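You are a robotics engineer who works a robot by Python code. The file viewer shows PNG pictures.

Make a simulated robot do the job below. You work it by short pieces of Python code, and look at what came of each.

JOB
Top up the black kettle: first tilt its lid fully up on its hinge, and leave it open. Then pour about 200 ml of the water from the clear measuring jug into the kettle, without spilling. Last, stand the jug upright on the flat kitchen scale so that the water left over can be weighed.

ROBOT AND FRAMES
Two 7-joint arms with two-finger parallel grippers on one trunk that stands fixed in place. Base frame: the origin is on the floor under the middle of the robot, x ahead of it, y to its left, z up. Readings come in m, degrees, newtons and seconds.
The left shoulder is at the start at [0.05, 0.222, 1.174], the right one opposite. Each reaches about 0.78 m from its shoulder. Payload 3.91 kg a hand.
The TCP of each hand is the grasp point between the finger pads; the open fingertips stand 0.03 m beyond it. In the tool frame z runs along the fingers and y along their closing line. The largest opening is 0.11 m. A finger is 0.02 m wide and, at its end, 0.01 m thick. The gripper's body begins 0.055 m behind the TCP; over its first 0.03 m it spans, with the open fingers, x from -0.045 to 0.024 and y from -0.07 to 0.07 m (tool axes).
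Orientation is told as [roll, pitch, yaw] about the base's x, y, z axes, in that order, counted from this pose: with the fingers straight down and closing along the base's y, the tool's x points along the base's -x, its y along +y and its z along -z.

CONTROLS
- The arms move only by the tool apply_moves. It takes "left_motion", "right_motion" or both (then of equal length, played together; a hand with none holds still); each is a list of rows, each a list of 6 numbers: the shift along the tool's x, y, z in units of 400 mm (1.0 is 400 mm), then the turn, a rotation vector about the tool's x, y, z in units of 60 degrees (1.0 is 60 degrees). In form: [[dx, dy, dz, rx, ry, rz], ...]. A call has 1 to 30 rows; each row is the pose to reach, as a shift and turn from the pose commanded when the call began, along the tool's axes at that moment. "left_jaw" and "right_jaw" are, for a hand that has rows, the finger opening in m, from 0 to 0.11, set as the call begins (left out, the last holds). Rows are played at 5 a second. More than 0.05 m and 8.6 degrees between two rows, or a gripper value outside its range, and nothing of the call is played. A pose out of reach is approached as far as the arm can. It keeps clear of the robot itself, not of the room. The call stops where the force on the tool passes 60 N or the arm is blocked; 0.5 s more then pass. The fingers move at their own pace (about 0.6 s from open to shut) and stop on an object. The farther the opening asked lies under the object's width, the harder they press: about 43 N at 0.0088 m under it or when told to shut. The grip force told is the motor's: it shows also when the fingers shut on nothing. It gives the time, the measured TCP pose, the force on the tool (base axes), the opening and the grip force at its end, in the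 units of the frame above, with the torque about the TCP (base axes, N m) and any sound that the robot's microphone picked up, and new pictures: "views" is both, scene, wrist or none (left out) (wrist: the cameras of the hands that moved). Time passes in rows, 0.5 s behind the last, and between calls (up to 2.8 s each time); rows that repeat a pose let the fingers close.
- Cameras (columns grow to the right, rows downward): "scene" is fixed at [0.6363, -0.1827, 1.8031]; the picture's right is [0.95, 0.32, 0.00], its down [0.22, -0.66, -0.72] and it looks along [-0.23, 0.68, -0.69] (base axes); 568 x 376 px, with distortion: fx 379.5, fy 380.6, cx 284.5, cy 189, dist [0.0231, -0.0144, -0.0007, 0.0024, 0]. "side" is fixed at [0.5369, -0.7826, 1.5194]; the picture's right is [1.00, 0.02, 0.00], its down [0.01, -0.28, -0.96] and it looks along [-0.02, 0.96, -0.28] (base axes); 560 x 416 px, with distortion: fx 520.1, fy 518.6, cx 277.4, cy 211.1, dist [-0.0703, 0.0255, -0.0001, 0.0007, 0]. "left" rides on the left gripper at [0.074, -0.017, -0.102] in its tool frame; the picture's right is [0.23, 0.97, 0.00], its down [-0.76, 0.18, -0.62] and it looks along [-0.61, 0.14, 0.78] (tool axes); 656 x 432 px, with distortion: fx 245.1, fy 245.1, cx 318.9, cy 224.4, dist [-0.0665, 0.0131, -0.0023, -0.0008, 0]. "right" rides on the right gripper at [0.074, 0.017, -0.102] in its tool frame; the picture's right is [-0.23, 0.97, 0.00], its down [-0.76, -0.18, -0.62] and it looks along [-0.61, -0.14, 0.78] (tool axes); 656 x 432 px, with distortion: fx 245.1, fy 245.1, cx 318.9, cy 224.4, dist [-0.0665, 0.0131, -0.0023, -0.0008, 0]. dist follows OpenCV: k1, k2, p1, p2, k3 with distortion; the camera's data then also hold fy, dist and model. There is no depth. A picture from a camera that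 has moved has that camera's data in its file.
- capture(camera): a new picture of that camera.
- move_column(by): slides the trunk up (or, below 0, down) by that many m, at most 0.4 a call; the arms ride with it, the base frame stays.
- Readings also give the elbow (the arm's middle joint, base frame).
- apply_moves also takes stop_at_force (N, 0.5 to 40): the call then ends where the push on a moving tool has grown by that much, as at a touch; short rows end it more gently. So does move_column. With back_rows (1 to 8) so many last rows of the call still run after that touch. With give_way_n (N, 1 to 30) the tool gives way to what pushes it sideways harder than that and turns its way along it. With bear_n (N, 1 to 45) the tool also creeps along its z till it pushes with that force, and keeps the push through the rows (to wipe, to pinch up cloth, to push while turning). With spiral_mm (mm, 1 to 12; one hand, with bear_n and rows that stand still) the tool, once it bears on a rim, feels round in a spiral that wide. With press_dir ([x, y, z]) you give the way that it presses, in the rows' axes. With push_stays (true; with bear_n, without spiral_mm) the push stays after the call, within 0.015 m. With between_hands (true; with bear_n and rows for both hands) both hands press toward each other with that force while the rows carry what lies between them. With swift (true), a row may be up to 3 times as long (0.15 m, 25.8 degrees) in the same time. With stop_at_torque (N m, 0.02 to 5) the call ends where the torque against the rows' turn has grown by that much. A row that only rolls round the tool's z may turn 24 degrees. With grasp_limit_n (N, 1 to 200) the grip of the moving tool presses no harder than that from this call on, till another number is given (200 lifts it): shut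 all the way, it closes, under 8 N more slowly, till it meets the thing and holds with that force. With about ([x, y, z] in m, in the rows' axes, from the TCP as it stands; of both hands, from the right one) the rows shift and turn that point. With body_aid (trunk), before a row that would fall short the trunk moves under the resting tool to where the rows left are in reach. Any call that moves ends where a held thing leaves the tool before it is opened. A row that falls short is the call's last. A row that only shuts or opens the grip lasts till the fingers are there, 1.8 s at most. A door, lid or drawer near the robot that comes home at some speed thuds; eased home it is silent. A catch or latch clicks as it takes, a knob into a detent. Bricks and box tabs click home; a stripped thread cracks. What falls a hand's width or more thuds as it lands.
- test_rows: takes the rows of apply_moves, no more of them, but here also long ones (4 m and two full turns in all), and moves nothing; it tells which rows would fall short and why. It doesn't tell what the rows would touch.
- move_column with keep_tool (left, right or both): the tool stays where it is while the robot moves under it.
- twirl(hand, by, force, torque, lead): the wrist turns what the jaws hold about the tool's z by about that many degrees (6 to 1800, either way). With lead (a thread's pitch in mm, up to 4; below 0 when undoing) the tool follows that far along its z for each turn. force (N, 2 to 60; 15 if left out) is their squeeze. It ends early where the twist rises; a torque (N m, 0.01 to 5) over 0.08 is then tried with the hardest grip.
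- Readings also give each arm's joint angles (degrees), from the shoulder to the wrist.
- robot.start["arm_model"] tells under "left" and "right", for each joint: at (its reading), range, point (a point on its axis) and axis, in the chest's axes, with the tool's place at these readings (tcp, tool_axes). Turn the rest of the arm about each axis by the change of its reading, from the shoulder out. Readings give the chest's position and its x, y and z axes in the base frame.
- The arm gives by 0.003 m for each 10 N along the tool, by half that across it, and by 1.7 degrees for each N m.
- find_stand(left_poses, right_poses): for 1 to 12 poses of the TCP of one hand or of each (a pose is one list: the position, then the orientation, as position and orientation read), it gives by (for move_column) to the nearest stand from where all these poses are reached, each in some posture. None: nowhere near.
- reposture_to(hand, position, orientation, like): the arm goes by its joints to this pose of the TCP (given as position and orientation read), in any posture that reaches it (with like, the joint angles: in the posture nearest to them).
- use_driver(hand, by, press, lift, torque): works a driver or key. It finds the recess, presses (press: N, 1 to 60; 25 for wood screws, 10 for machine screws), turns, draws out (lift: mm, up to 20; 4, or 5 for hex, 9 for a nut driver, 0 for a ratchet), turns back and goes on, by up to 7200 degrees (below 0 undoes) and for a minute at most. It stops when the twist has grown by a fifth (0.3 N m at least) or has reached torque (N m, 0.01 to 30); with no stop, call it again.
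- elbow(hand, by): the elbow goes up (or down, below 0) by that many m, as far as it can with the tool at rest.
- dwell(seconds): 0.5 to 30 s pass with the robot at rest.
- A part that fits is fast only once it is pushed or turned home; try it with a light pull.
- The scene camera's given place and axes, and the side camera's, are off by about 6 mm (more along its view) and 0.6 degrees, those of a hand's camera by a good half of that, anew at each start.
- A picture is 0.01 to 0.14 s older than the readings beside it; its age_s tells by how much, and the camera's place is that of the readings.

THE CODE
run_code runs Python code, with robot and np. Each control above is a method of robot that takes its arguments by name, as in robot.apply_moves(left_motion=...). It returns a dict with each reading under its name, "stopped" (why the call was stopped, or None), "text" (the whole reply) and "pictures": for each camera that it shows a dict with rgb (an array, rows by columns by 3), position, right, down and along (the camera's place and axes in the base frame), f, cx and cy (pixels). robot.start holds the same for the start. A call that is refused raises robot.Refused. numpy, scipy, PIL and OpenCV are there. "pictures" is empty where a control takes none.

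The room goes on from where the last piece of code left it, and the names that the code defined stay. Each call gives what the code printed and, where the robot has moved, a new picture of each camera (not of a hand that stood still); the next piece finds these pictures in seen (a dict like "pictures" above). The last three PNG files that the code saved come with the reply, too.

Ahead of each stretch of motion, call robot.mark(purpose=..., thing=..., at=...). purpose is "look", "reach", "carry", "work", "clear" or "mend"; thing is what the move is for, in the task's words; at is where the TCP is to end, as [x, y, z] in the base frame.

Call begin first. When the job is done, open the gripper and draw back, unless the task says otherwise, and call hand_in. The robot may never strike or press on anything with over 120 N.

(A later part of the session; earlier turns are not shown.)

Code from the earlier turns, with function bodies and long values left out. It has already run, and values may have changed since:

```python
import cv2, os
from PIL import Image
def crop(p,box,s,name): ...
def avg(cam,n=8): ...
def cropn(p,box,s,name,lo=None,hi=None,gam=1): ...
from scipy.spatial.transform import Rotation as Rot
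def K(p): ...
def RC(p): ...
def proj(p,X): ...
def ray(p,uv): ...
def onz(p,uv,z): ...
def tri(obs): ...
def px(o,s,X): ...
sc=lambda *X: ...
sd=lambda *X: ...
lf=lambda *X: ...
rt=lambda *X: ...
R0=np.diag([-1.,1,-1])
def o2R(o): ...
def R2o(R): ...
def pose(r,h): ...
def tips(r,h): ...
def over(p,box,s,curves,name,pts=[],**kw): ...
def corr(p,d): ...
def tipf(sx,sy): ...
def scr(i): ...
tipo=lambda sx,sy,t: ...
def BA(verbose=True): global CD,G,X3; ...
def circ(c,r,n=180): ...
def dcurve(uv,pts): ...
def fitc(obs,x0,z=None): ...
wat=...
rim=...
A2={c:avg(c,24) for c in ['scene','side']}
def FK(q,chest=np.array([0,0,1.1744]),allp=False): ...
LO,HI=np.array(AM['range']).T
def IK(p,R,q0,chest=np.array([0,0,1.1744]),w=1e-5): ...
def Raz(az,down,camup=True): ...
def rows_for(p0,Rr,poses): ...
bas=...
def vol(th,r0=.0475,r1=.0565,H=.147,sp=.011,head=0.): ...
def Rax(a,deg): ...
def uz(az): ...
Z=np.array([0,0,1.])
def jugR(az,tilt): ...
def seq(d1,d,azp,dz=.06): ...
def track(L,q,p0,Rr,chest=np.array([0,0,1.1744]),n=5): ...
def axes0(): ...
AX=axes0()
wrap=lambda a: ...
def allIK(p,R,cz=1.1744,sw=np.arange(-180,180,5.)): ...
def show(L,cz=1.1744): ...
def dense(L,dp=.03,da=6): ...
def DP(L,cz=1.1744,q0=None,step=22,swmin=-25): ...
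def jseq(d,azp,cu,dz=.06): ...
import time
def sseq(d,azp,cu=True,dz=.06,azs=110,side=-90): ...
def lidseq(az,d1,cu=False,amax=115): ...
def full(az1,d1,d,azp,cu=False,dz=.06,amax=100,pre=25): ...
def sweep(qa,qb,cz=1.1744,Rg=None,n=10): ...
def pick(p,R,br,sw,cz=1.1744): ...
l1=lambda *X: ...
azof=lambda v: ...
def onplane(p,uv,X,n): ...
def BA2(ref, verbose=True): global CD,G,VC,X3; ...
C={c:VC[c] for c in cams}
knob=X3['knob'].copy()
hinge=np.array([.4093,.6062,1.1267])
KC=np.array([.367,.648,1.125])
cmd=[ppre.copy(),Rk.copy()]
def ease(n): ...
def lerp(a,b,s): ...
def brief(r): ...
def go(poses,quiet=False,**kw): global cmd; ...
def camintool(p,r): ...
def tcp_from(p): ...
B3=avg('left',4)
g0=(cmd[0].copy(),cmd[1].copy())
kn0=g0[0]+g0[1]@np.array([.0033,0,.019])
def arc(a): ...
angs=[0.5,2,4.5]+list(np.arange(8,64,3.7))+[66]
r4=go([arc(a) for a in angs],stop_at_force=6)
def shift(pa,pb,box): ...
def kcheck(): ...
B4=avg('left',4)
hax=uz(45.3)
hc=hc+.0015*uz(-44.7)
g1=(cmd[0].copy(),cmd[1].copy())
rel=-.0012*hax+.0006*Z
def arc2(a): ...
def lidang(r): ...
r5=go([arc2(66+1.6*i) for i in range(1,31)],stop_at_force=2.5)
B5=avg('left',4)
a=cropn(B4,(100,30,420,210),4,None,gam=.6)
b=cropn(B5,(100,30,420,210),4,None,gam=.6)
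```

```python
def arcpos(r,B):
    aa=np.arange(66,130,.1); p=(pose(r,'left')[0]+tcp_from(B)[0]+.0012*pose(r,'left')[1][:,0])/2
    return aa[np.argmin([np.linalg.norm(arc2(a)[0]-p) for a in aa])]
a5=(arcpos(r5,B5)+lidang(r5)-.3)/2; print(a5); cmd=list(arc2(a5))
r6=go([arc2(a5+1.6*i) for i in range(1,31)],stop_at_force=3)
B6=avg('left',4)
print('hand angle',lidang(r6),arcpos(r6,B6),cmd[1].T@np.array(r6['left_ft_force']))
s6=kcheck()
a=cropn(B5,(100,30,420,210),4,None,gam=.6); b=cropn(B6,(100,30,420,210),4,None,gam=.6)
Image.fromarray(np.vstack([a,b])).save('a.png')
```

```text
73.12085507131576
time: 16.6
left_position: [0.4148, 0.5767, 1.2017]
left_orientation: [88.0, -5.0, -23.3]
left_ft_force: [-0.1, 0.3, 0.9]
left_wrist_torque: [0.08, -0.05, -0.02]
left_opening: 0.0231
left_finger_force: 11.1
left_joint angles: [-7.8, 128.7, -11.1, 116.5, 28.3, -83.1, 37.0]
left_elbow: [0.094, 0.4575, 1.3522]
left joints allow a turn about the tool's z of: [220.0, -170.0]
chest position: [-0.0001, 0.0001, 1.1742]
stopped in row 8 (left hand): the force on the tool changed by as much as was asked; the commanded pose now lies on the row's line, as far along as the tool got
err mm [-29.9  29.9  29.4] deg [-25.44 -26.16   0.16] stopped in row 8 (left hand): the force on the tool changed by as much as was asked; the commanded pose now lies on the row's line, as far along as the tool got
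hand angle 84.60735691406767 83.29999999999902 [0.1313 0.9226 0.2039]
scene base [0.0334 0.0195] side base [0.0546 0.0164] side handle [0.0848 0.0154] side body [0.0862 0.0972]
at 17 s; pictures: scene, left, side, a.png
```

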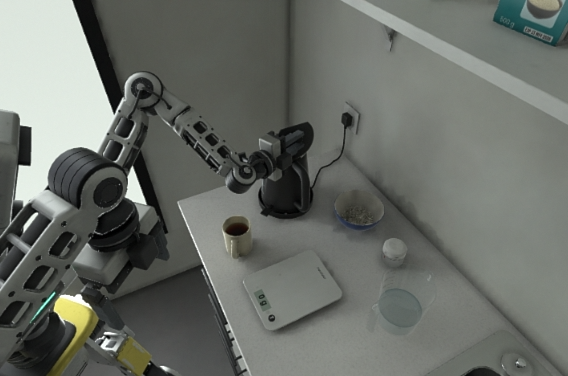

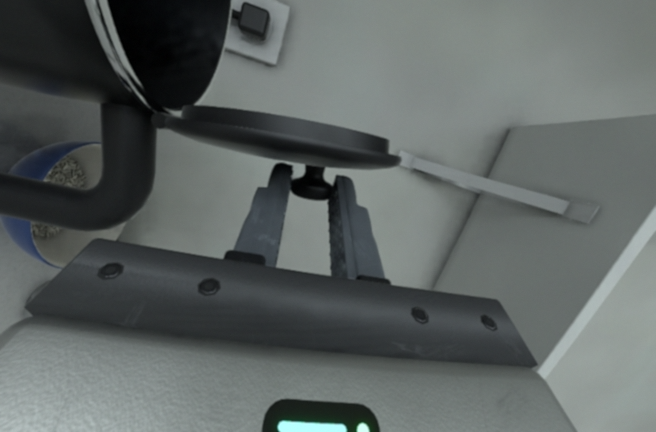

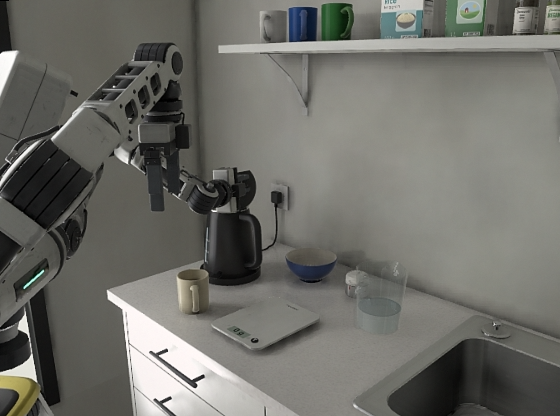

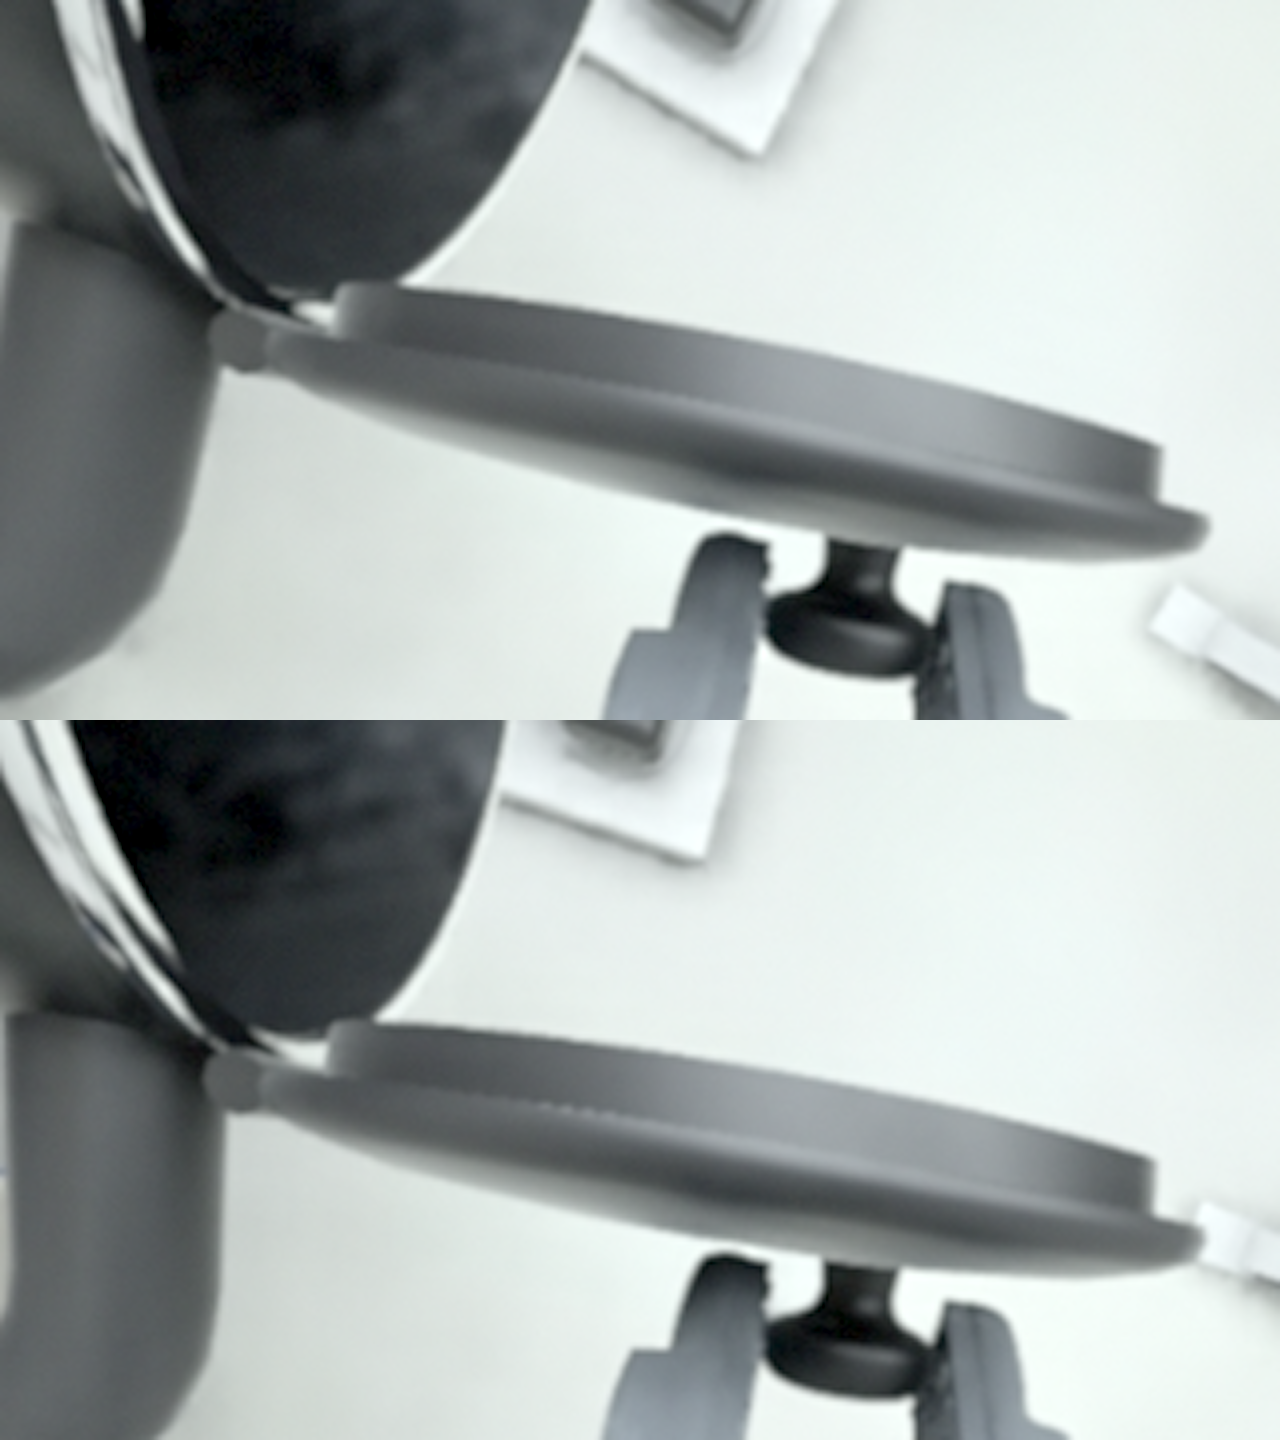

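```python
kn=cmd[0]+cmd[1]@np.array([.0033,0,.019]); tang=np.cross(hax,kn-hc); tang/=np.linalg.norm(tang); print(tang)
p6,R6=cmd[0].copy(),cmd[1].copy()
r7=go([(p6+d*tang,R6) for d in (.0007,.0014,.002,.002,.002)])
B7=avg('left',4); print('tangential force',np.array(r7['left_mean force'])@tang)
s7=kcheck()
a=cropn(B6,(100,30,420,210),4,None,gam=.6); b=cropn(B7,(100,30,420,210),4,None,gam=.6)
Image.fromarray(np.vstack([a,b])).save('a.png')
```

```text
[ 0.7016 -0.6943 -0.1605]
time: 17.6
left_position: [0.4154, 0.5762, 1.202]
left_orientation: [88.4, -4.3, -23.7]
left_ft_force: [-2.0, 1.7, 3.1]
left_mean force: [-2.15, 1.38, 2.72]
left_wrist_torque: [0.05, -0.03, 0.05]
left_opening: 0.0231
left_finger_force: 10.8
left_joint angles: [-8.0, 128.9, -11.2, 116.6, 27.9, -82.9, 36.7]
left_elbow: [0.0963, 0.4544, 1.3557]
left joints allow a turn about the tool's z of: [220.0, -170.0]
chest position: [-0.0004, 0.0002, 1.1742]
err mm [-0.8  0.9  0.6] deg [ 0.64  0.48 -0.37] None
tangential force -2.9029707770765745
scene base [0.0828 0.0522] side base [0.0852 0.0151] side handle [0.1766 0.0772] side body [0.152  0.1171]
at 18 s; pictures: scene, side, a.png
```

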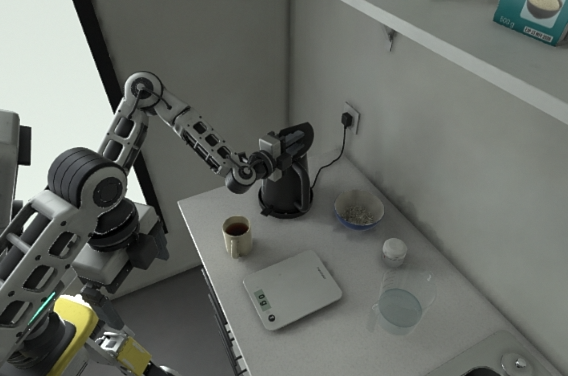

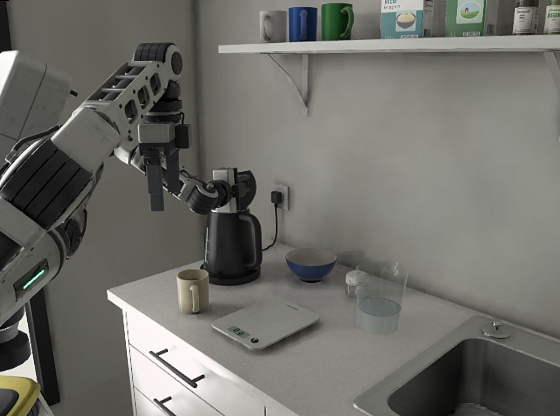

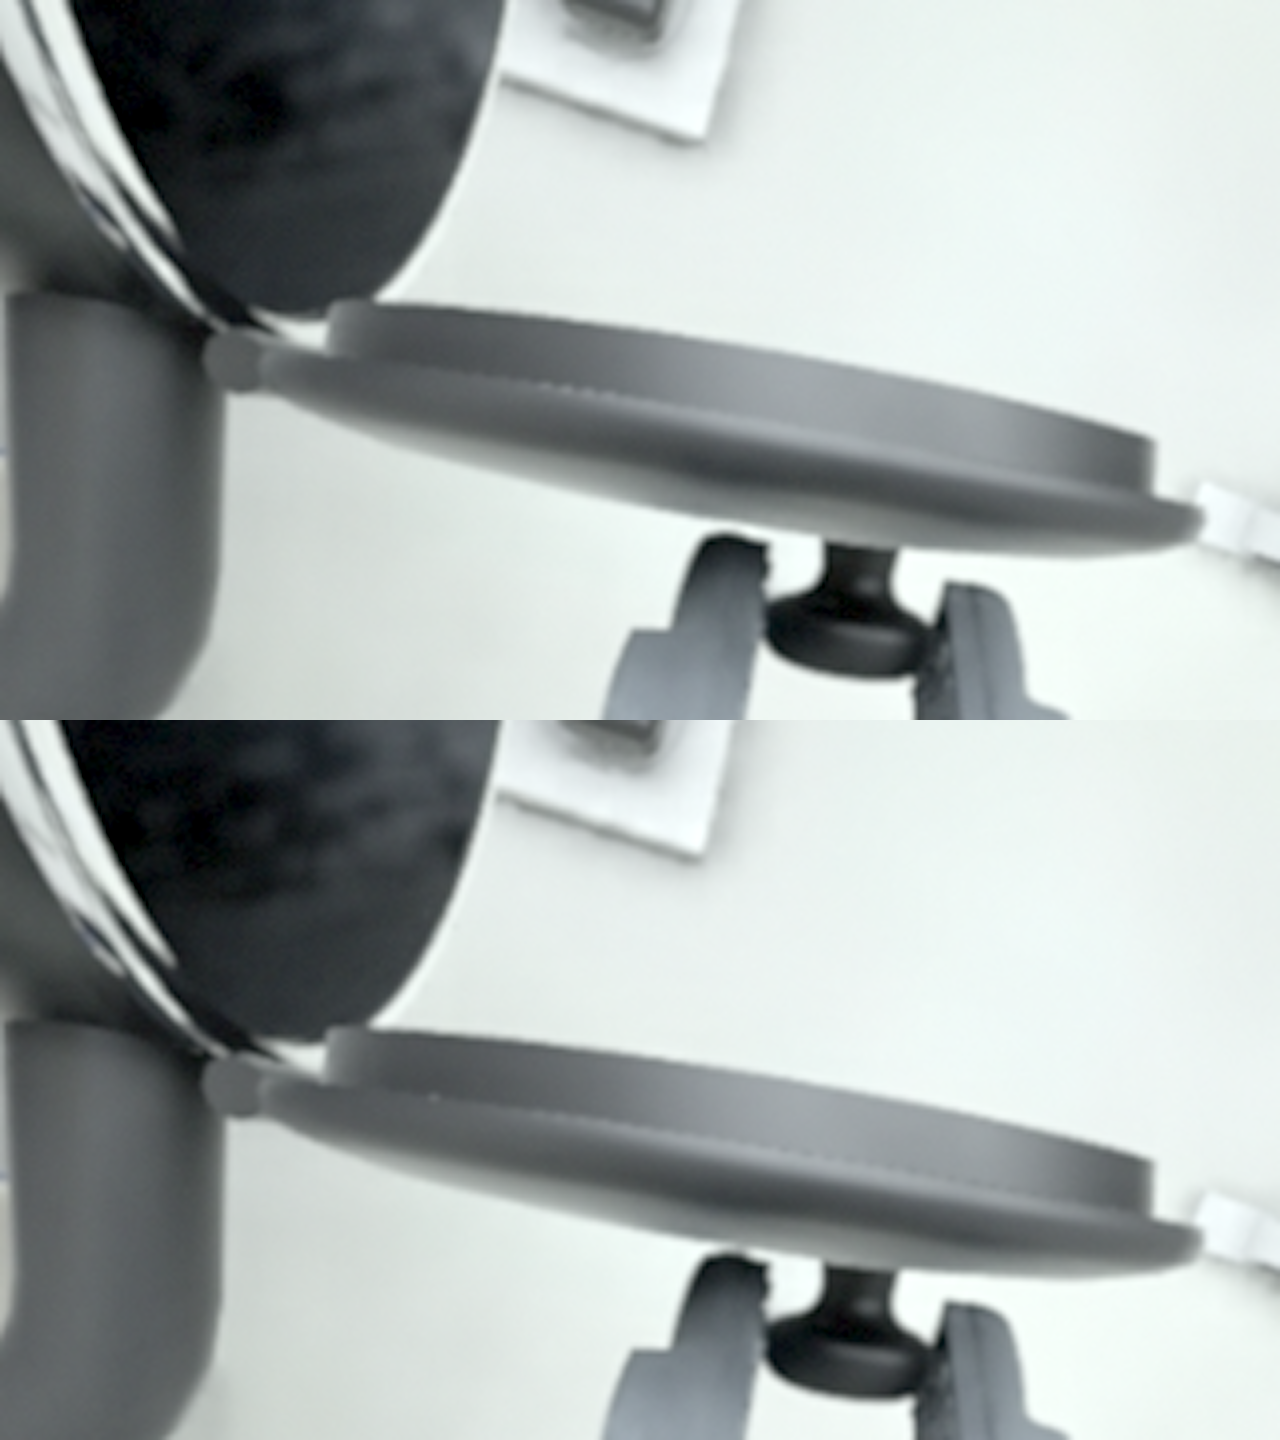

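```python
wobs=[('scene',px((355,230),8,[(320,466),(250,483),(205,535),(189,600),(215,675),(290,745),(400,778),(480,757),(530,700),(537,650),(500,560),(420,492)])),
('side',px((330,245),9,[(252,545),(290,495),(350,476),(430,471),(520,482),(600,517),(640,570),(600,620),(540,640),(460,646),(380,635),(300,603)]))]
bobs=[('scene',px((355,230),8,[(186,730),(215,775),(270,820),(350,842),(410,833),(450,805)])),('side',px((330,245),9,[(270,745),(330,778),(400,797),(480,803),(550,793),(600,765)])),('left',px((262,250),14,[(300,225),(390,180),(480,172),(580,185),(660,250)]))]
mobs=[('scene',px((355,230),8,[(218,410),(240,340),(300,295),(420,272),(652,470),(640,555),(600,607),(550,633),(480,641),(400,627)])),('side',px((330,245),9,[(236,205),(270,163),(340,141),(420,134),(693,240),(650,283),(560,305)]))]
wat=fitc([(C[c],u) for c,u in wobs],wat); bas=fitc([(C[c],u) for c,u in bobs],bas); rim=fitc([(C[c],u) for c,u in mobs],rim)
hb=tri([(C['scene'],px((358,285),16,(195,715))),(C['side'],px((342,270),14,(220,800))),(C['left'],px((262,250),14,(195,180)))]); print(hb,azof(wat[:3]-hb),np.hypot(*(wat[:2]-hb[:2])))
JC=np.array([wat[0],wat[1],.910]); zc=.910
Rg=Raz(0,32,False); g=np.array([-.09,0,.095]); lip=np.array([.068,0,.15])
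def J(pos,az,t,ref=np.zeros(3)): Rj=jugR(az,t); return (pos+Rj@(g-ref),Rj@Rg)
def rest(azp,dz=.06,pre=25):
    L=[J(JC,49,0),J(JC+(.15-dz)*Z,49,0),J(KC-.10*uz(azp)+(.08-dz)*Z,azp,pre,lip)]
    for t in (50,62,74,50): L.append(J(KC-.02*uz(azp)+(.03-dz)*Z,azp,t,lip))
    return L
back=(cmd[0]-.035*cmd[1][:,2]+.008*tang,cmd[1]); a=J(JC,49,0); pre=(a[0]-.09*uz(49)+.025*Z,a[1])
for azp in (10,0,-10): print(robot.test_rows(left_motion=rows_for(*cmd,[back,pre]+rest(azp)))['text'])
```

```text
[0.7549 0.3402 0.9621 0.0506] rms 0.16
[0.7536 0.3413 0.9146 0.0483] rms 0.24
[0.7544 0.3366 1.0599 0.058 ] rms 0.24
[0.6956 0.2712 0.9431] 49.29374280037717 0.09090558485977249
left hand would fall short: row 2, 3, 4, 5, 6, 7, 8, 9 (row 2: joint 1, 2 at its end (1 is at the shoulder); short by 0.152 m and 30.0 degrees; another posture of the arm reaches the last pose; with body_aid the robot looks for a place from which the rows are in reach)
left hand would fall short: row 2, 3, 4, 5, 6, 7, 8, 9 (row 2: joint 1, 2 at its end (1 is at the shoulder); short by 0.152 m and 30.0 degrees; another posture of the arm reaches the last pose; with body_aid the robot looks for a place from which the rows are in reach)
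left hand would fall short: row 2, 3, 4, 5, 6, 7, 8, 9 (row 2: joint 1, 2 at its end (1 is at the shoulder); short by 0.152 m and 30.0 degrees; another posture of the arm reaches the last pose; with body_aid the robot looks for a place from which the rows are in reach)
at 18 s; pictures: scene, side
```

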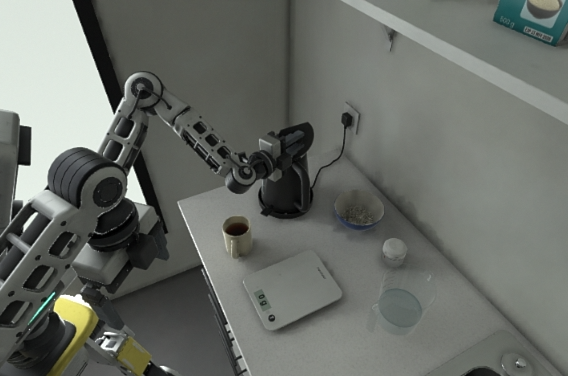

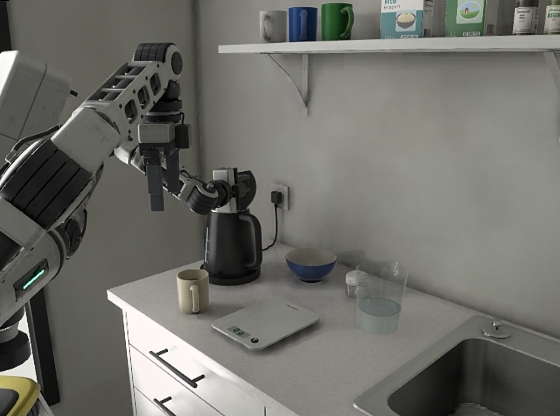

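```python
q7=np.array(r7['left_joint angles'])
qb=track([back],q7,*cmd)
for sw in (105,130): sweep(qb,pick(*pre,(0,0),sw),n=8)
for s,up in ((.35,.06),(.5,.10)):
    m=lerp(back,pre,s); m=(m[0]+up*Z,m[1]); qm=track([back,m],q7,*cmd,n=8); sweep(qm,pick(*pre,(0,0),110),n=8)
P,c=DP(dense([tuple(cmd),back,pre],.02,5),q0=q7,step=25); print(c); print(P.round() if P is not None else None)
```

```text
1 [0.408 0.538 1.201] [-10. 131.  -6. 122.  32. -90.  39.] 0.0 elb [0.1  0.45 1.36] wr [0.33 0.36 1.21]
pick 105.0 [  94.   17. -107.   70.   43.  -92.  106.]
0.0 tcp [0.41 0.54 1.2 ] z [ 0.4   0.92 -0.03] elb [0.1  0.45 1.36] wr [0.33 0.36 1.21] dk 0.1 
0.1 tcp [0.36 0.62 1.15] z [ 0.18  0.96 -0.22] elb [0.06 0.49 1.3 ] wr [0.32 0.43 1.19] dk 0.01 
0.2 tcp [0.34 0.64 1.06] z [ 0.06  0.89 -0.44] elb [0.05 0.52 1.23] wr [0.32 0.47 1.14] dk 0.04 
0.4 tcp [0.36 0.62 0.97] z [ 0.03  0.77 -0.63] elb [0.07 0.52 1.16] wr [0.35 0.47 1.09] dk 0.01 
0.5 tcp [0.41 0.55 0.9 ] z [ 0.06  0.65 -0.76] elb [0.13 0.5  1.11] wr [0.4  0.43 1.05] dk 0.09 
0.6 tcp [0.47 0.46 0.88] z [ 0.13  0.57 -0.81] elb [0.19 0.47 1.09] wr [0.45 0.35 1.03] dk 0.2 
0.8 tcp [0.54 0.37 0.89] z [ 0.24  0.55 -0.8 ] elb [0.26 0.42 1.09] wr [0.5  0.26 1.05] dk 0.32 
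0.9 tcp [0.6  0.28 0.95] z [ 0.39  0.59 -0.71] elb [0.31 0.36 1.13] wr [0.52 0.17 1.08] dk 0.43 
1.0 tcp [0.64 0.2  1.03] z [ 0.56  0.64 -0.53] elb [0.34 0.29 1.19] wr [0.53 0.08 1.13] dk 0.51 
pick 130.0 [ 107.   10. -130.   70.   63.  -80.  115.]
0.0 tcp [0.41 0.54 1.2 ] z [ 0.4   0.92 -0.03] elb [0.1  0.45 1.36] wr [0.33 0.36 1.21] dk 0.1 
0.1 tcp [0.35 0.62 1.13] z [ 0.16  0.94 -0.29] elb [0.06 0.49 1.3 ] wr [0.32 0.44 1.18] dk 0.01 
0.2 tcp [0.33 0.63 1.02] z [ 0.04  0.83 -0.56] elb [0.05 0.52 1.22] wr [0.32 0.47 1.12] dk 0.04 
0.4 tcp [0.35 0.58 0.91] z [ 0.02  0.65 -0.76] elb [0.08 0.52 1.15] wr [0.35 0.46 1.06] dk 0.05 
0.5 tcp [0.41 0.49 0.85] z [ 0.05  0.49 -0.87] elb [0.14 0.5  1.1 ] wr [0.4  0.4  1.02] dk 0.15 
0.6 tcp [0.47 0.39 0.84] z [ 0.11  0.41 -0.9 ] elb [0.22 0.46 1.09] wr [0.45 0.31 1.01] dk 0.27 
0.8 tcp [0.53 0.3  0.86] z [ 0.22  0.43 -0.87] elb [0.28 0.4  1.12] wr [0.49 0.22 1.03] dk 0.37 
0.9 tcp [0.59 0.24 0.93] z [ 0.37  0.53 -0.76] elb [0.33 0.33 1.18] wr [0.52 0.14 1.07] dk 0.45 
1.0 tcp [0.64 0.2  1.03] z [ 0.56  0.64 -0.53] elb [0.34 0.26 1.25] wr [0.53 0.08 1.13] dk 0.51 
1 [0.408 0.538 1.201] [-10. 131.  -6. 122.  32. -90.  39.] 0.0 elb [0.1  0.45 1.36] wr [0.33 0.36 1.21]
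2 [0.488 0.421 1.201] [-33. 141.  29. 109.  56. -96.  60.] 0.0 elb [0.19 0.4  1.36] wr [0.41 0.25 1.25]
pick 110.0 [  97.   16. -111.   70.   47.  -90.  108.]
0.0 tcp [0.49 0.42 1.2 ] z [ 0.39  0.89 -0.26] elb [0.19 0.4  1.36] wr [0.41 0.25 1.25] dk 0.24 
0.1 tcp [0.41 0.57 1.2 ] z [ 0.1   0.93 -0.36] elb [0.12 0.46 1.34] wr [0.39 0.39 1.27] dk 0.07 
0.2 tcp [0.34 0.65 1.12] z [-0.08  0.83 -0.55] elb [0.07 0.5  1.27] wr [0.36 0.49 1.23] dk 0.04 
0.4 tcp [0.32 0.65 1.01] z [-0.15  0.66 -0.74] elb [0.06 0.52 1.19] wr [0.35 0.53 1.15] dk 0.05 
0.5 tcp [0.36 0.59 0.91] z [-0.13  0.5  -0.86] elb [0.1  0.51 1.12] wr [0.39 0.5  1.07] dk 0.04 
0.6 tcp [0.44 0.49 0.86] z [-0.05  0.42 -0.91] elb [0.17 0.48 1.08] wr [0.45 0.41 1.03] dk 0.16 
0.8 tcp [0.52 0.38 0.87] z [ 0.09  0.44 -0.89] elb [0.25 0.43 1.09] wr [0.5  0.29 1.04] dk 0.3 
0.9 tcp [0.59 0.28 0.93] z [ 0.3   0.54 -0.79] elb [0.31 0.36 1.13] wr [0.53 0.18 1.08] dk 0.42 
1.0 tcp [0.64 0.2  1.03] z [ 0.56  0.64 -0.53] elb [0.34 0.29 1.2 ] wr [0.53 0.08 1.13] dk 0.51 
1 [0.408 0.538 1.201] [-10. 131.  -6. 122.  32. -90.  39.] 0.0 elb [0.1  0.45 1.36] wr [0.33 0.36 1.21]
2 [0.522 0.371 1.216] [-39. 147.  39.  99.  63. -96.  67.] 0.0 elb [0.22 0.38 1.36] wr [0.45 0.21 1.28]
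pick 110.0 [  97.   16. -111.   70.   47.  -90.  108.]
0.0 tcp [0.52 0.37 1.22] z [ 0.41  0.85 -0.34] elb [0.22 0.38 1.36] wr [0.45 0.21 1.28] dk 0.3 
0.1 tcp [0.44 0.55 1.24] z [ 0.12  0.91 -0.4 ] elb [0.14 0.45 1.35] wr [0.42 0.37 1.31] dk 0.11 
0.2 tcp [0.35 0.66 1.17] z [-0.09  0.82 -0.57] elb [0.08 0.49 1.29] wr [0.37 0.5  1.28] dk 0.04 
0.4 tcp [0.31 0.68 1.05] z [-0.18  0.64 -0.75] elb [0.06 0.52 1.21] wr [0.35 0.56 1.19] dk 0.08 
0.5 tcp [0.34 0.62 0.93] z [-0.17  0.47 -0.87] elb [0.09 0.51 1.13] wr [0.38 0.54 1.09] dk 0.03 
0.6 tcp [0.42 0.52 0.86] z [-0.1   0.38 -0.92] elb [0.16 0.48 1.08] wr [0.44 0.45 1.04] dk 0.13 
0.8 tcp [0.51 0.4  0.87] z [ 0.04  0.42 -0.91] elb [0.24 0.43 1.08] wr [0.5  0.32 1.04] dk 0.28 
0.9 tcp [0.58 0.29 0.92] z [ 0.27  0.53 -0.8 ] elb [0.31 0.36 1.13] wr [0.53 0.19 1.08] dk 0.41 
1.0 tcp [0.64 0.2  1.03] z [ 0.56  0.64 -0.53] elb [0.34 0.29 1.2 ] wr [0.53 0.08 1.13] dk 0.51 
17
None
at 18 s; pictures: none, as the robot has not moved
```

```python
P0s=np.array([[.05,.1578,0],[.05,.2222,0],[.05,.2222,-.0893],[.07,.2222,-.2976],[.05,.2222,-.3898],[.05,.2222,-.5857],[.05,.2222,-.6407]]); T0=np.array([.05,.2222,-.7757])
def FJ(q,cz):
    R=np.eye(3); t=np.array([0,0,cz]); Pp=[];Aa=[]
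    for i in range(7):
        Pp.append(R@P0s[i]+t); Aa.append(R@AX[i]); Ri=cv2.Rodrigues(AX[i]*q[i])[0]; t=t+R@(P0s[i]-Ri@P0s[i]); R=R@Ri
    p=R@T0+t; Aa=np.array(Aa); Pp=np.array(Pp); return p,R@R0,np.r_[np.cross(Aa,p-Pp).T,.2*Aa.T],Pp
lo,hi=np.radians(LO),np.radians(HI)
def sim(D,q,cz=1.1744):
    q=np.radians(q); Q=[];E=[]
    for p,R in D:
        for it in range(3):
            a,B,Jm,_=FJ(q,cz); e=np.r_[p-a,.2*cv2.Rodrigues(R@B.T)[0].ravel()]
            dq=Jm.T@np.linalg.solve(Jm@Jm.T+1e-5*np.eye(6),e); bad=((q<=lo)&(dq<0))|((q>=hi)&(dq>0))
            if bad.any(): Jm[:,bad]=0; dq=Jm.T@np.linalg.solve(Jm@Jm.T+1e-4*np.eye(6),e)
            q=np.clip(q+np.clip(dq,-.2,.2),lo,hi)
        Q.append(np.degrees(q)); E.append(np.linalg.norm(e))
    Q=np.array(Q); return Q,np.array(E),np.minimum(Q-LO,HI-Q).min(1)
def bez(ctrl,s):
    c=list(ctrl)
    while len(c)>1: c=[lerp(a,b,s) for a,b in zip(c[:-1],c[1:])]
    return c[0]
def plen(D): return sum(np.linalg.norm(a[0]-b[0]) for a,b in zip(D[:-1],D[1:])),sum(np.degrees(Rot.from_matrix(a[1].T@b[1]).magnitude()) for a,b in zip(D[:-1],D[1:]))
rng=np.random.default_rng(0); out=[]; t0=time.time()
while time.time()-t0<35:
    x=np.array([rng.uniform(.33,.5),rng.uniform(.36,.5),rng.uniform(1.08,1.35),rng.uniform(-10,55),rng.uniform(-25,35),rng.uniform(-30,90)])
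    via=(x[:3],Raz(x[3],x[4],False)@Rax([0,0,1],x[5]))
    D=dense([back,via,pre],.02,5); Q,E,M=sim(D,qb)
    if E.max()<.002 and M.min()>4: l,a=plen([back,via,pre]); out.append((l+a*.003,l,a,M.min(),x,Q[-1]))
out.sort(key=lambda o:o[0]); print(len(out))
for o in out[:12]:
    x=o[4]; via=(x[:3],Raz(x[3],x[4],False)@Rax([0,0,1],x[5]))
    print(np.round(o[:4],2),x.round(2),o[5].round(),robot.test_rows(left_motion=rows_for(*cmd,[back,via,pre]+rest(0)))['text'][:90])
print(plen([back,pre]))
```

```text
443
[ 0.75  0.46 97.82  6.56] [ 0.41  0.49  1.15 45.28 11.95 12.43] [  60.    8.  -44.   70.  -15. -101.   71.] left hand would fall short: row 7, 8, 9, 10 (row 7: joint 1, 6 at its end (1 is at the sho
[  0.77   0.45 106.15   9.43] [ 0.41  0.48  1.15 29.47 17.54 14.99] [  62.   10.  -48.   70.  -11. -101.   74.] every row is in reach
[  0.79   0.44 116.17  11.77] [ 0.46  0.48  1.15 24.79 19.97 -4.49] [  63.   11.  -51.   70.   -9. -102.   75.] every row is in reach
[  0.8    0.45 115.59  11.4 ] [ 0.45  0.47  1.13 27.5  16.61 -3.82] [  63.   10.  -50.   70.   -9. -102.   75.] every row is in reach
[  0.8    0.45 115.73   9.1 ] [ 0.41  0.48  1.16 23.71 26.42 -8.09] [  66.   13.  -56.   70.   -3. -102.   79.] every row is in reach
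[  0.8    0.44 119.94  11.34] [ 0.44  0.5   1.19 15.33 27.94 11.69] [  62.   10.  -49.   70.  -10. -101.   75.] every row is in reach
[  0.8    0.49 103.1    6.42] [ 0.39  0.48  1.11 32.49 20.6  35.63] [  59.    7.  -43.   70.  -16. -101.   71.] left hand would fall short: row 7, 8, 9, 10 (row 7: joint 1, 6 at its end (1 is at the sho
[  0.8    0.45 118.4   10.48] [ 0.42  0.46  1.16 17.23 27.33 21.75] [  62.    9.  -48.   70.  -11. -101.   73.] every row is in reach
[  0.81   0.45 120.61  12.34] [ 0.47  0.5   1.18 16.01 23.5   6.65] [  62.   10.  -50.   70.   -9. -101.   75.] every row is in reach
[  0.81   0.45 118.34  13.28] [ 0.49  0.5   1.14 26.37 11.88  0.14] [  61.    9.  -46.   70.  -13. -101.   72.] left hand would fall short: row 7, 8, 9, 10 (row 7: joint 1, 6 at its end (1 is at the sho
[  0.81   0.45 121.4   12.9 ] [ 0.46  0.46  1.12 15.58 20.88 14.72] [  61.    9.  -47.   70.  -12. -101.   73.] left hand would fall short: row 7, 8, 9, 10 (row 7: joint 1, 6 at its end (1 is at the sho
[  0.82   0.46 118.88   9.53] [ 0.44  0.42  1.2  21.68 17.02  0.86] [  63.   10.  -50.   70.   -9. -102.   75.] every row is in reach
(np.float64(0.4391669011605322), np.float64(85.56602481836684))
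at 18 s; pictures: scene, side
```

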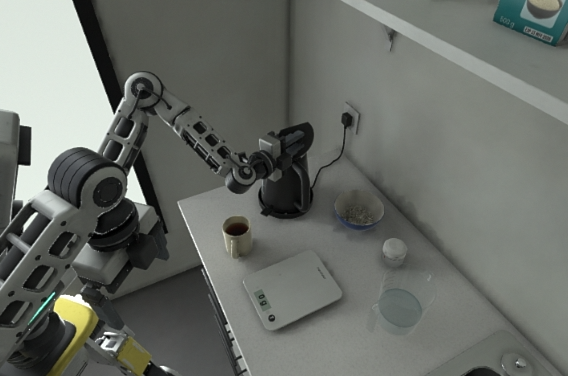

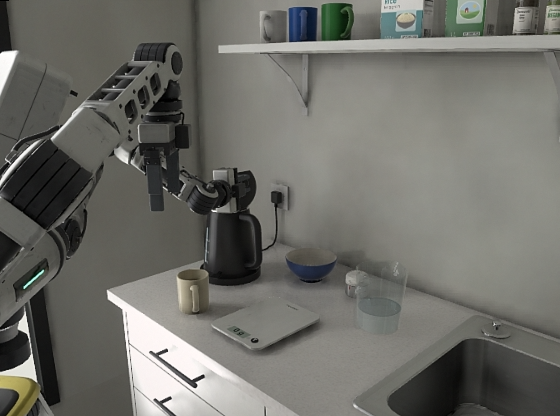

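```python
def handpts(w=.05):
    P=[[x,y,z] for x in(-.01,.01) for y in(-w/2-.015,w/2+.015) for z in(.03,-.01,-.04)]
    P+=[[x,y,z] for x in(-.026,.026) for y in(-.08,0,.08) for z in(-.05,-.11)]
    P+=[[-.05,y,z] for y in(-.025,.025) for z in(-.06,-.11)]
    P+=[[x,y,z] for x in(.06,.105) for y in(-.045,.01) for z in(-.085,-.135)]
    return np.array(P)
def dseg(P,a,b):
    t=np.clip((P-a)@(b-a)/((b-a)@(b-a)),0,1); return np.linalg.norm(P-a-t[:,None]*(b-a),axis=1)
def dcyl(P,c,r,top):
    dr=np.hypot(*(P[:,:2]-c[:2]).T)-r; dz=P[:,2]-top; return np.where((dr>0)&(dz>0),np.hypot(dr,dz),np.maximum(dr,dz))
u45=uz(-44.5); Ql=Rax(uz(45.5),80.5)
def dlid(P):
    L_=(P-hinge)@Ql; c=-.06*u45; dr=np.hypot(*(L_[:,:2]-c[:2]).T); 
    def slab(r,a,b): d1=dr-r; d2=np.maximum(a-L_[:,2],L_[:,2]-b); return np.where((d1>0)&(d2>0),np.hypot(d1,d2),np.maximum(d1,d2))
    return np.minimum(np.minimum(slab(.059,-.002,.008),slab(.051,-.012,0)),np.linalg.norm(L_-(knob-hinge),axis=1)-.013)
def clear(P):
    return dict(kettle=dcyl(P,KC,np.interp(P[:,2],[.93,1.125],[.085,.06]),1.125).min(),kspout=dseg(P,KC-.05*u45-.008*Z,KC-.073*u45-.008*Z).min()-.008,
      khandle=min(dseg(P,KC+.06*u45-.022*Z,KC+.115*u45-.025*Z).min(),dseg(P,KC+.118*u45-.025*Z,KC+.12*u45-.15*Z).min())-.015,lid=dlid(P).min(),
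      mug=dcyl(P,np.array([.301,.405]),.06,1.008).min(),scale=dcyl(P,np.array([.489,.33]),.135,.931).min(),bowl=dcyl(P,np.array([.606,.622]),.076,.98).min(),timer=dcyl(P,np.array([.725,.51]),.035,.98).min())
def pathclear(D,pts):
    cs=[clear(p+pts@R.T) for p,R in D]; return {k:round(float(min(c[k] for c in cs)),3) for k in cs[0]}
def mk(x): return (x[:3],Raz(x[3],x[4],False)@Rax([0,0,1],x[5]))
HP=handpts()
def ev(x):
    D=[bez([back,mk(x[:6]),mk(x[6:]),pre],s) for s in np.linspace(0,1,28)]; Q,E,M=sim(D,qb); l,a=plen(D)
    cl=pathclear(D[2::2],HP); c=min(cl.values())
    cost=l+a*.002+50*max(0,E.max()-.001)+.02*max(0,10-M.min())+.006*max(0,Q[-1,2]+68)+10*max(0,.02-c)+.005*max(0,np.abs(np.diff(Q,axis=0)).max()-10)
    return cost,l,a,M.min(),Q,cl,D
x=np.array([.42,.47,1.18,10,25,-10,.46,.40,1.15,15,25,-10]); sg=np.array([.02,.02,.02,6,6,8]*2); best=ev(x); t0=time.time(); k=0
while time.time()-t0<45:
    y=x+sg*rng.normal(size=12)*(rng.random(12)<.4); e=ev(y); k+=1
    if e[0]<best[0]: x,best=y,e
xr=x.copy(); print(k,x,best[:4],best[5]); print(best[4][::2].round())
print(robot.test_rows(left_motion=rows_for(*cmd,best[6][::2]+[pre]+rest(0)))['text'][:200])
```

```text
1889 [  0.5042   0.4008   1.1322  35.4475  32.1634 -31.2915   0.4596   0.4602   1.1596  59.3285  26.2866  27.2611] (np.float64(5.560732476610874), np.float64(0.43918007975603945), np.float64(85.57010403150149), np.float64(0.0)) {'kettle': 0.085, 'kspout': 0.175, 'khandle': 0.042, 'lid': 0.034, 'mug': 0.093, 'scale': 0.088, 'bowl': 0.187, 'timer': 0.211}
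[[-10. 131.  -6. 122.  32. -90.  39.]
 [-16. 125.   9. 119.  40. -93.  51.]
 [-22. 123.  19. 117.  46. -93.  63.]
 [-26. 122.  25. 116.  50. -91.  73.]
 [-29. 122.  29. 116.  52. -89.  81.]
 [-32. 123.  32. 115.  53. -88.  88.]
 [-35. 125.  34. 114.  54. -86.  93.]
 [-38. 127.  36. 113.  54. -86.  98.]
 [-42. 131.  38. 111.  55. -85. 101.]
 [-46. 135.  39. 109.  56. -85. 104.]
 [-50. 141.  42. 105.  58. -85. 107.]
 [-57. 147.  45.  99.  59. -85. 110.]
 [-66. 147.  56.  95.  53. -88. 108.]
 [-66. 147.  55.  96.  52. -78. 113.]]
left hand would fall short: row 13, 14, 15, 16, 17, 18, 19, 20, 21, 22 (row 13: joint 1, 2 at its end (1 is at the shoulder); short by 0.022 m and 1.0 degrees; another posture of the arm reaches the l
at 18 s; pictures: scene, side
```

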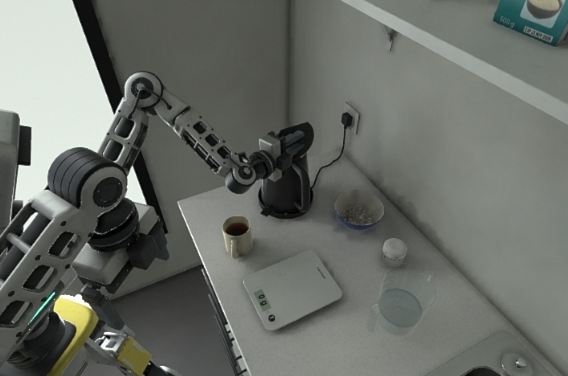

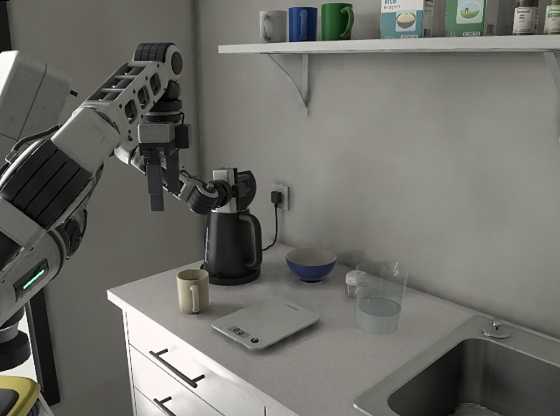

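```python
from scipy.interpolate import CubicSpline, PchipInterpolator
def spl(K_,w=.2):
    Rm=K_[len(K_)//2][1]; Y=np.array([np.r_[p,w*Rot.from_matrix(Rm.T@R).as_rotvec()] for p,R in K_])
    t=np.r_[0,np.cumsum(np.linalg.norm(np.diff(Y,axis=0),axis=1))]; f=CubicSpline(t/t[-1],Y,bc_type='natural')
    def at(s): y=f(s); return (y[:3],Rm@Rot.from_rotvec(y[3:]/w).as_matrix())
    return at
def ev(x):
    f=spl([back,mk(x[:6]),mk(x[6:]),pre]); D=[f(s) for s in np.linspace(0,1,32)]; Q,E,M=sim(D,qb); l,a=plen(D)
    cl=pathclear(D[2::2],HP); c=min(cl.values())
    cost=l+a*.002+50*max(0,E.max()-.001)+.02*max(0,10-M.min())+.008*max(0,Q[-1,2]+66)+10*max(0,.025-c)+.005*max(0,np.abs(np.diff(Q,axis=0)).max()-10)
    return cost,l,a,M.min(),Q,cl,D
x=np.array([.43,.48,1.17,18,27,-5,.52,.36,1.11,28,30,-5]); best=ev(x); print(best[:4]); t0=time.time(); k=0
while time.time()-t0<40:
    y=x+sg*rng.normal(size=12)*(rng.random(12)<.4)*rng.choice([.3,1]); e=ev(y); k+=1
    if e[0]<best[0]: x,best=y,e
xr=x.copy(); print(k,x,best[:4],best[5]); print(best[4][::2].round())
print(robot.test_rows(left_motion=rows_for(*cmd,best[6][::2]+[pre]+rest(0)))['text'][:200])
```

```text
(np.float64(0.9141535182341497), np.float64(0.45312739949773734), np.float64(122.41562804314454), np.float64(11.273284094128897))
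2251 [ 0.4228  0.4624  1.1609 16.9472 14.4464  6.7972  0.5109  0.3661  1.0833 34.566  25.8242 -3.6679] (np.float64(0.715048130183102), np.float64(0.4590754572741497), np.float64(127.98633645447612), np.float64(10.356685482233743)) {'kettle': 0.06, 'kspout': 0.146, 'khandle': 0.05, 'lid': 0.025, 'mug': 0.04, 'scale': 0.07, 'bowl': 0.173, 'timer': 0.207}
[[ -10.  131.   -6.  122.   32.  -90.   39.]
 [   5.  124.  -12.  126.   32.  -80.   41.]
 [  21.  121.  -23.  129.   33.  -68.   44.]
 [  34.  122.  -33.  130.   35.  -55.   49.]
 [  43.  122.  -42.  131.   34.  -44.   55.]
 [  50.  120.  -49.  131.   32.  -37.   62.]
 [  55.  117.  -54.  132.   28.  -36.   70.]
 [  57.  111.  -57.  133.   25.  -42.   77.]
 [  57.  101.  -56.  133.   24.  -54.   81.]
 [  56.   88.  -54.  131.   23.  -70.   82.]
 [  57.   73.  -54.  126.   20.  -85.   81.]
 [  60.   60.  -56.  119.   17.  -95.   82.]
 [  63.   49.  -59.  110.   14. -101.   83.]
 [  65.   39.  -61.  101.   11. -104.   83.]
 [  67.   30.  -64.   90.    9. -105.   84.]
 [  70.   20.  -65.   77.    7. -103.   85.]]
every row is in reach
at 18 s; pictures: scene, side
```

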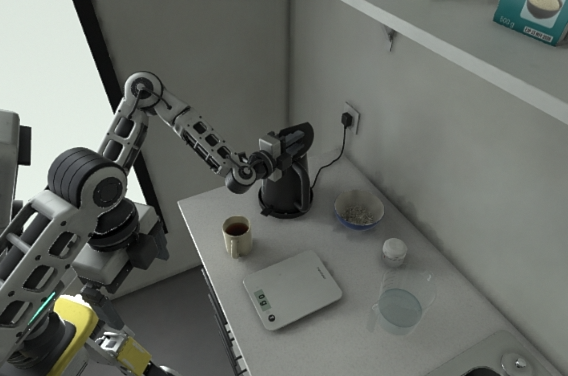

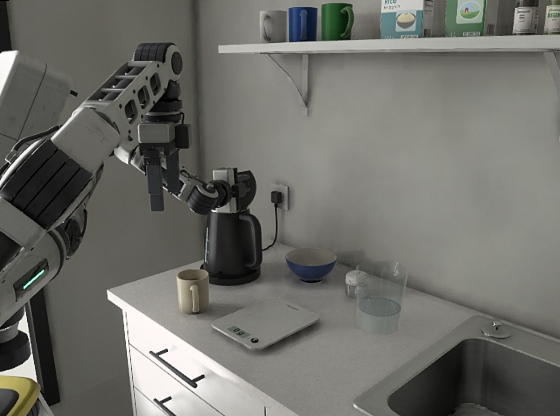

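```python
def armclear(Q,cz=1.1744):
    P=[]
    for q in Q:
        Pp=FJ(np.radians(q),cz)[3]; P+=[Pp[3]+(Pp[5]-Pp[3])*s for s in (0,.33,.66,1)]+[Pp[6]]
    return {k:round(float(v)-.06,3) for k,v in clear(np.array(P)).items()}
print(armclear(best[4]))
def ev(x):
    f=spl([back,mk(x[:6]),mk(x[6:]),pre]); D=[f(s) for s in np.linspace(0,1,32)]; Q,E,M=sim(D,qb); l,a=plen(D)
    cl=pathclear(D[2::2],HP); c=min(cl.values()); ac=armclear(Q[::2])
    cost=l+a*.002+50*max(0,E.max()-.001)+.02*max(0,10-M.min())+.008*max(0,Q[-1,2]+70)+10*max(0,.025-c)+10*max(0,.04-min(ac.values()))+.005*max(0,np.abs(np.diff(Q,axis=0)).max()-10)
    return cost,l,a,M.min(),Q,(cl,ac),D
x=xr.copy(); best=ev(x); t0=time.time(); k=0
while time.time()-t0<45:
    y=x+sg*rng.normal(size=12)*(rng.random(12)<.4)*rng.choice([.3,1]); e=ev(y); k+=1
    if e[0]<best[0]: x,best=y,e
xr2=x.copy(); print(k,x,best[:4],best[5]); print(best[4][::2].round())
print(robot.test_rows(left_motion=rows_for(*cmd,best[6][::2]+[pre]+rest(0)))['text'][:200])
```

```text
{'kettle': 0.12, 'kspout': 0.183, 'khandle': 0.134, 'lid': 0.09, 'mug': 0.011, 'scale': 0.096, 'bowl': 0.278, 'timer': 0.312}
2060 [ 0.4265  0.4635  1.159  11.7517  5.2949  9.723   0.5333  0.3584  1.0841 39.1572 26.2349 -2.109 ] (np.float64(0.7363289201427257), np.float64(0.4552633789667371), np.float64(140.5327705879943), np.float64(10.92631494480608)) ({'kettle': 0.061, 'kspout': 0.138, 'khandle': 0.048, 'lid': 0.025, 'mug': 0.035, 'scale': 0.075, 'bowl': 0.169, 'timer': 0.202}, {'kettle': 0.105, 'kspout': 0.178, 'khandle': 0.134, 'lid': 0.082, 'mug': 0.04, 'scale': 0.118, 'bowl': 0.272, 'timer': 0.306})
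[[ -10.  131.   -6.  122.   32.  -90.   39.]
 [   7.  124.  -15.  127.   28.  -78.   42.]
 [  25.  122.  -29.  131.   26.  -63.   47.]
 [  38.  123.  -42.  132.   21.  -48.   56.]
 [  49.  122.  -53.  131.   14.  -35.   66.]
 [  59.  119.  -63.  131.    7.  -29.   75.]
 [  66.  116.  -70.  131.    2.  -28.   82.]
 [  68.  111.  -73.  131.    2.  -34.   87.]
 [  67.  102.  -71.  132.    7.  -46.   87.]
 [  67.   91.  -68.  130.   13.  -63.   85.]
 [  68.   77.  -67.  125.   17.  -80.   84.]
 [  70.   63.  -68.  117.   19.  -93.   85.]
 [  72.   51.  -69.  108.   19. -100.   86.]
 [  73.   41.  -70.   98.   18. -104.   87.]
 [  74.   31.  -72.   88.   16. -104.   89.]
 [  75.   22.  -73.   77.   15. -102.   89.]]
every row is in reach
at 18 s; pictures: scene, side
```

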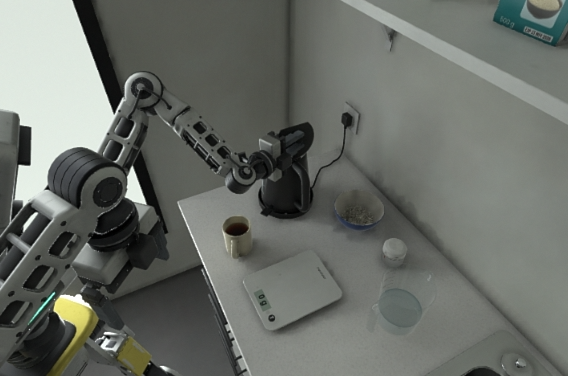

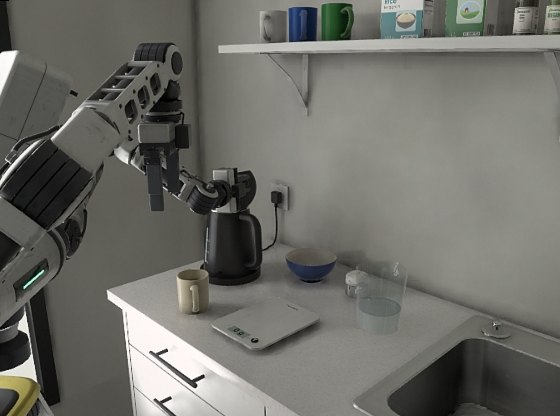

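```python
back=(cmd[0]-.04*cmd[1][:,2]+.008*tang,cmd[1])
robot.mark(purpose='clear',thing='kettle lid',at=(back[0]+.06*Z).tolist())
c0=tuple(cmd)
r8=go([c0,c0]+[lerp(c0,back,s) for s in ease(4)],left_jaw=0.05,grasp_limit_n=200)
if not r8['stopped'] and np.linalg.norm(r8['left_ft_force'])<1.5 and r8['left_opening']>.045:
    r9=robot.move_column(by=0.06); brief(r9); print(r9['trunk travel left (down, up)']); cmd[0]=cmd[0]+.06*Z
s9=kcheck()
lidc=lambda a,r,h:(circ(-.06*u45+h*Z,r))@Rax(uz(45.5),a).T+hinge
a=over(corr(s9['scene'],CD['scene']),(245,100,335,180),8,[lidc(80,.058,.001),circ(KC,.058)],None,gam=.6);b=over(corr(s9['side'],CD['side']),(190,150,280,230),8,[lidc(80,.058,.001),circ(KC,.058)],None,gam=.6)
Image.fromarray(np.hstack([a,b])).save('a.png')
```

```text
time: 19.4
left_position: [0.4052, 0.5316, 1.2006]
left_orientation: [88.0, -4.4, -23.8]
left_ft_force: [0.9, 0.4, -0.2]
left_wrist_torque: [0.02, 0.01, 0.02]
left_opening: 0.0502
left_finger_force: 0.1
left_joint angles: [-9.1, 130.3, -6.1, 123.6, 31.5, -90.7, 38.0]
left_elbow: [0.0994, 0.4521, 1.3593]
left joints allow a turn about the tool's z of: [220.0, -170.0]
chest position: [0.0, 0.0001, 1.1742]
err mm [-0.7 -1.5 -0.9] deg [ 0.24  0.55 -0.5 ] None
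time: 20.7
left_position: [0.4055, 0.5332, 1.2607]
left_orientation: [88.0, -4.3, -23.8]
left_ft_force: [0.4, 0.5, 0.0]
left_wrist_torque: [-0.04, -0.01, -0.04]
left_opening: 0.0502
left_finger_force: 0.1
left_joint angles: [-9.4, 130.9, -6.3, 123.6, 31.8, -90.4, 38.7]
left_elbow: [0.1012, 0.4485, 1.4206]
chest position: [0.0004, -0.0005, 1.2343]
[-0.476, 0.006]
scene base [0.0769 0.0445] side base [ 0.0769 -0.0026] side handle [0.1407 0.0464] side body [0.1141 0.1308]
at 21 s; pictures: scene, right, left, side, a.png
```

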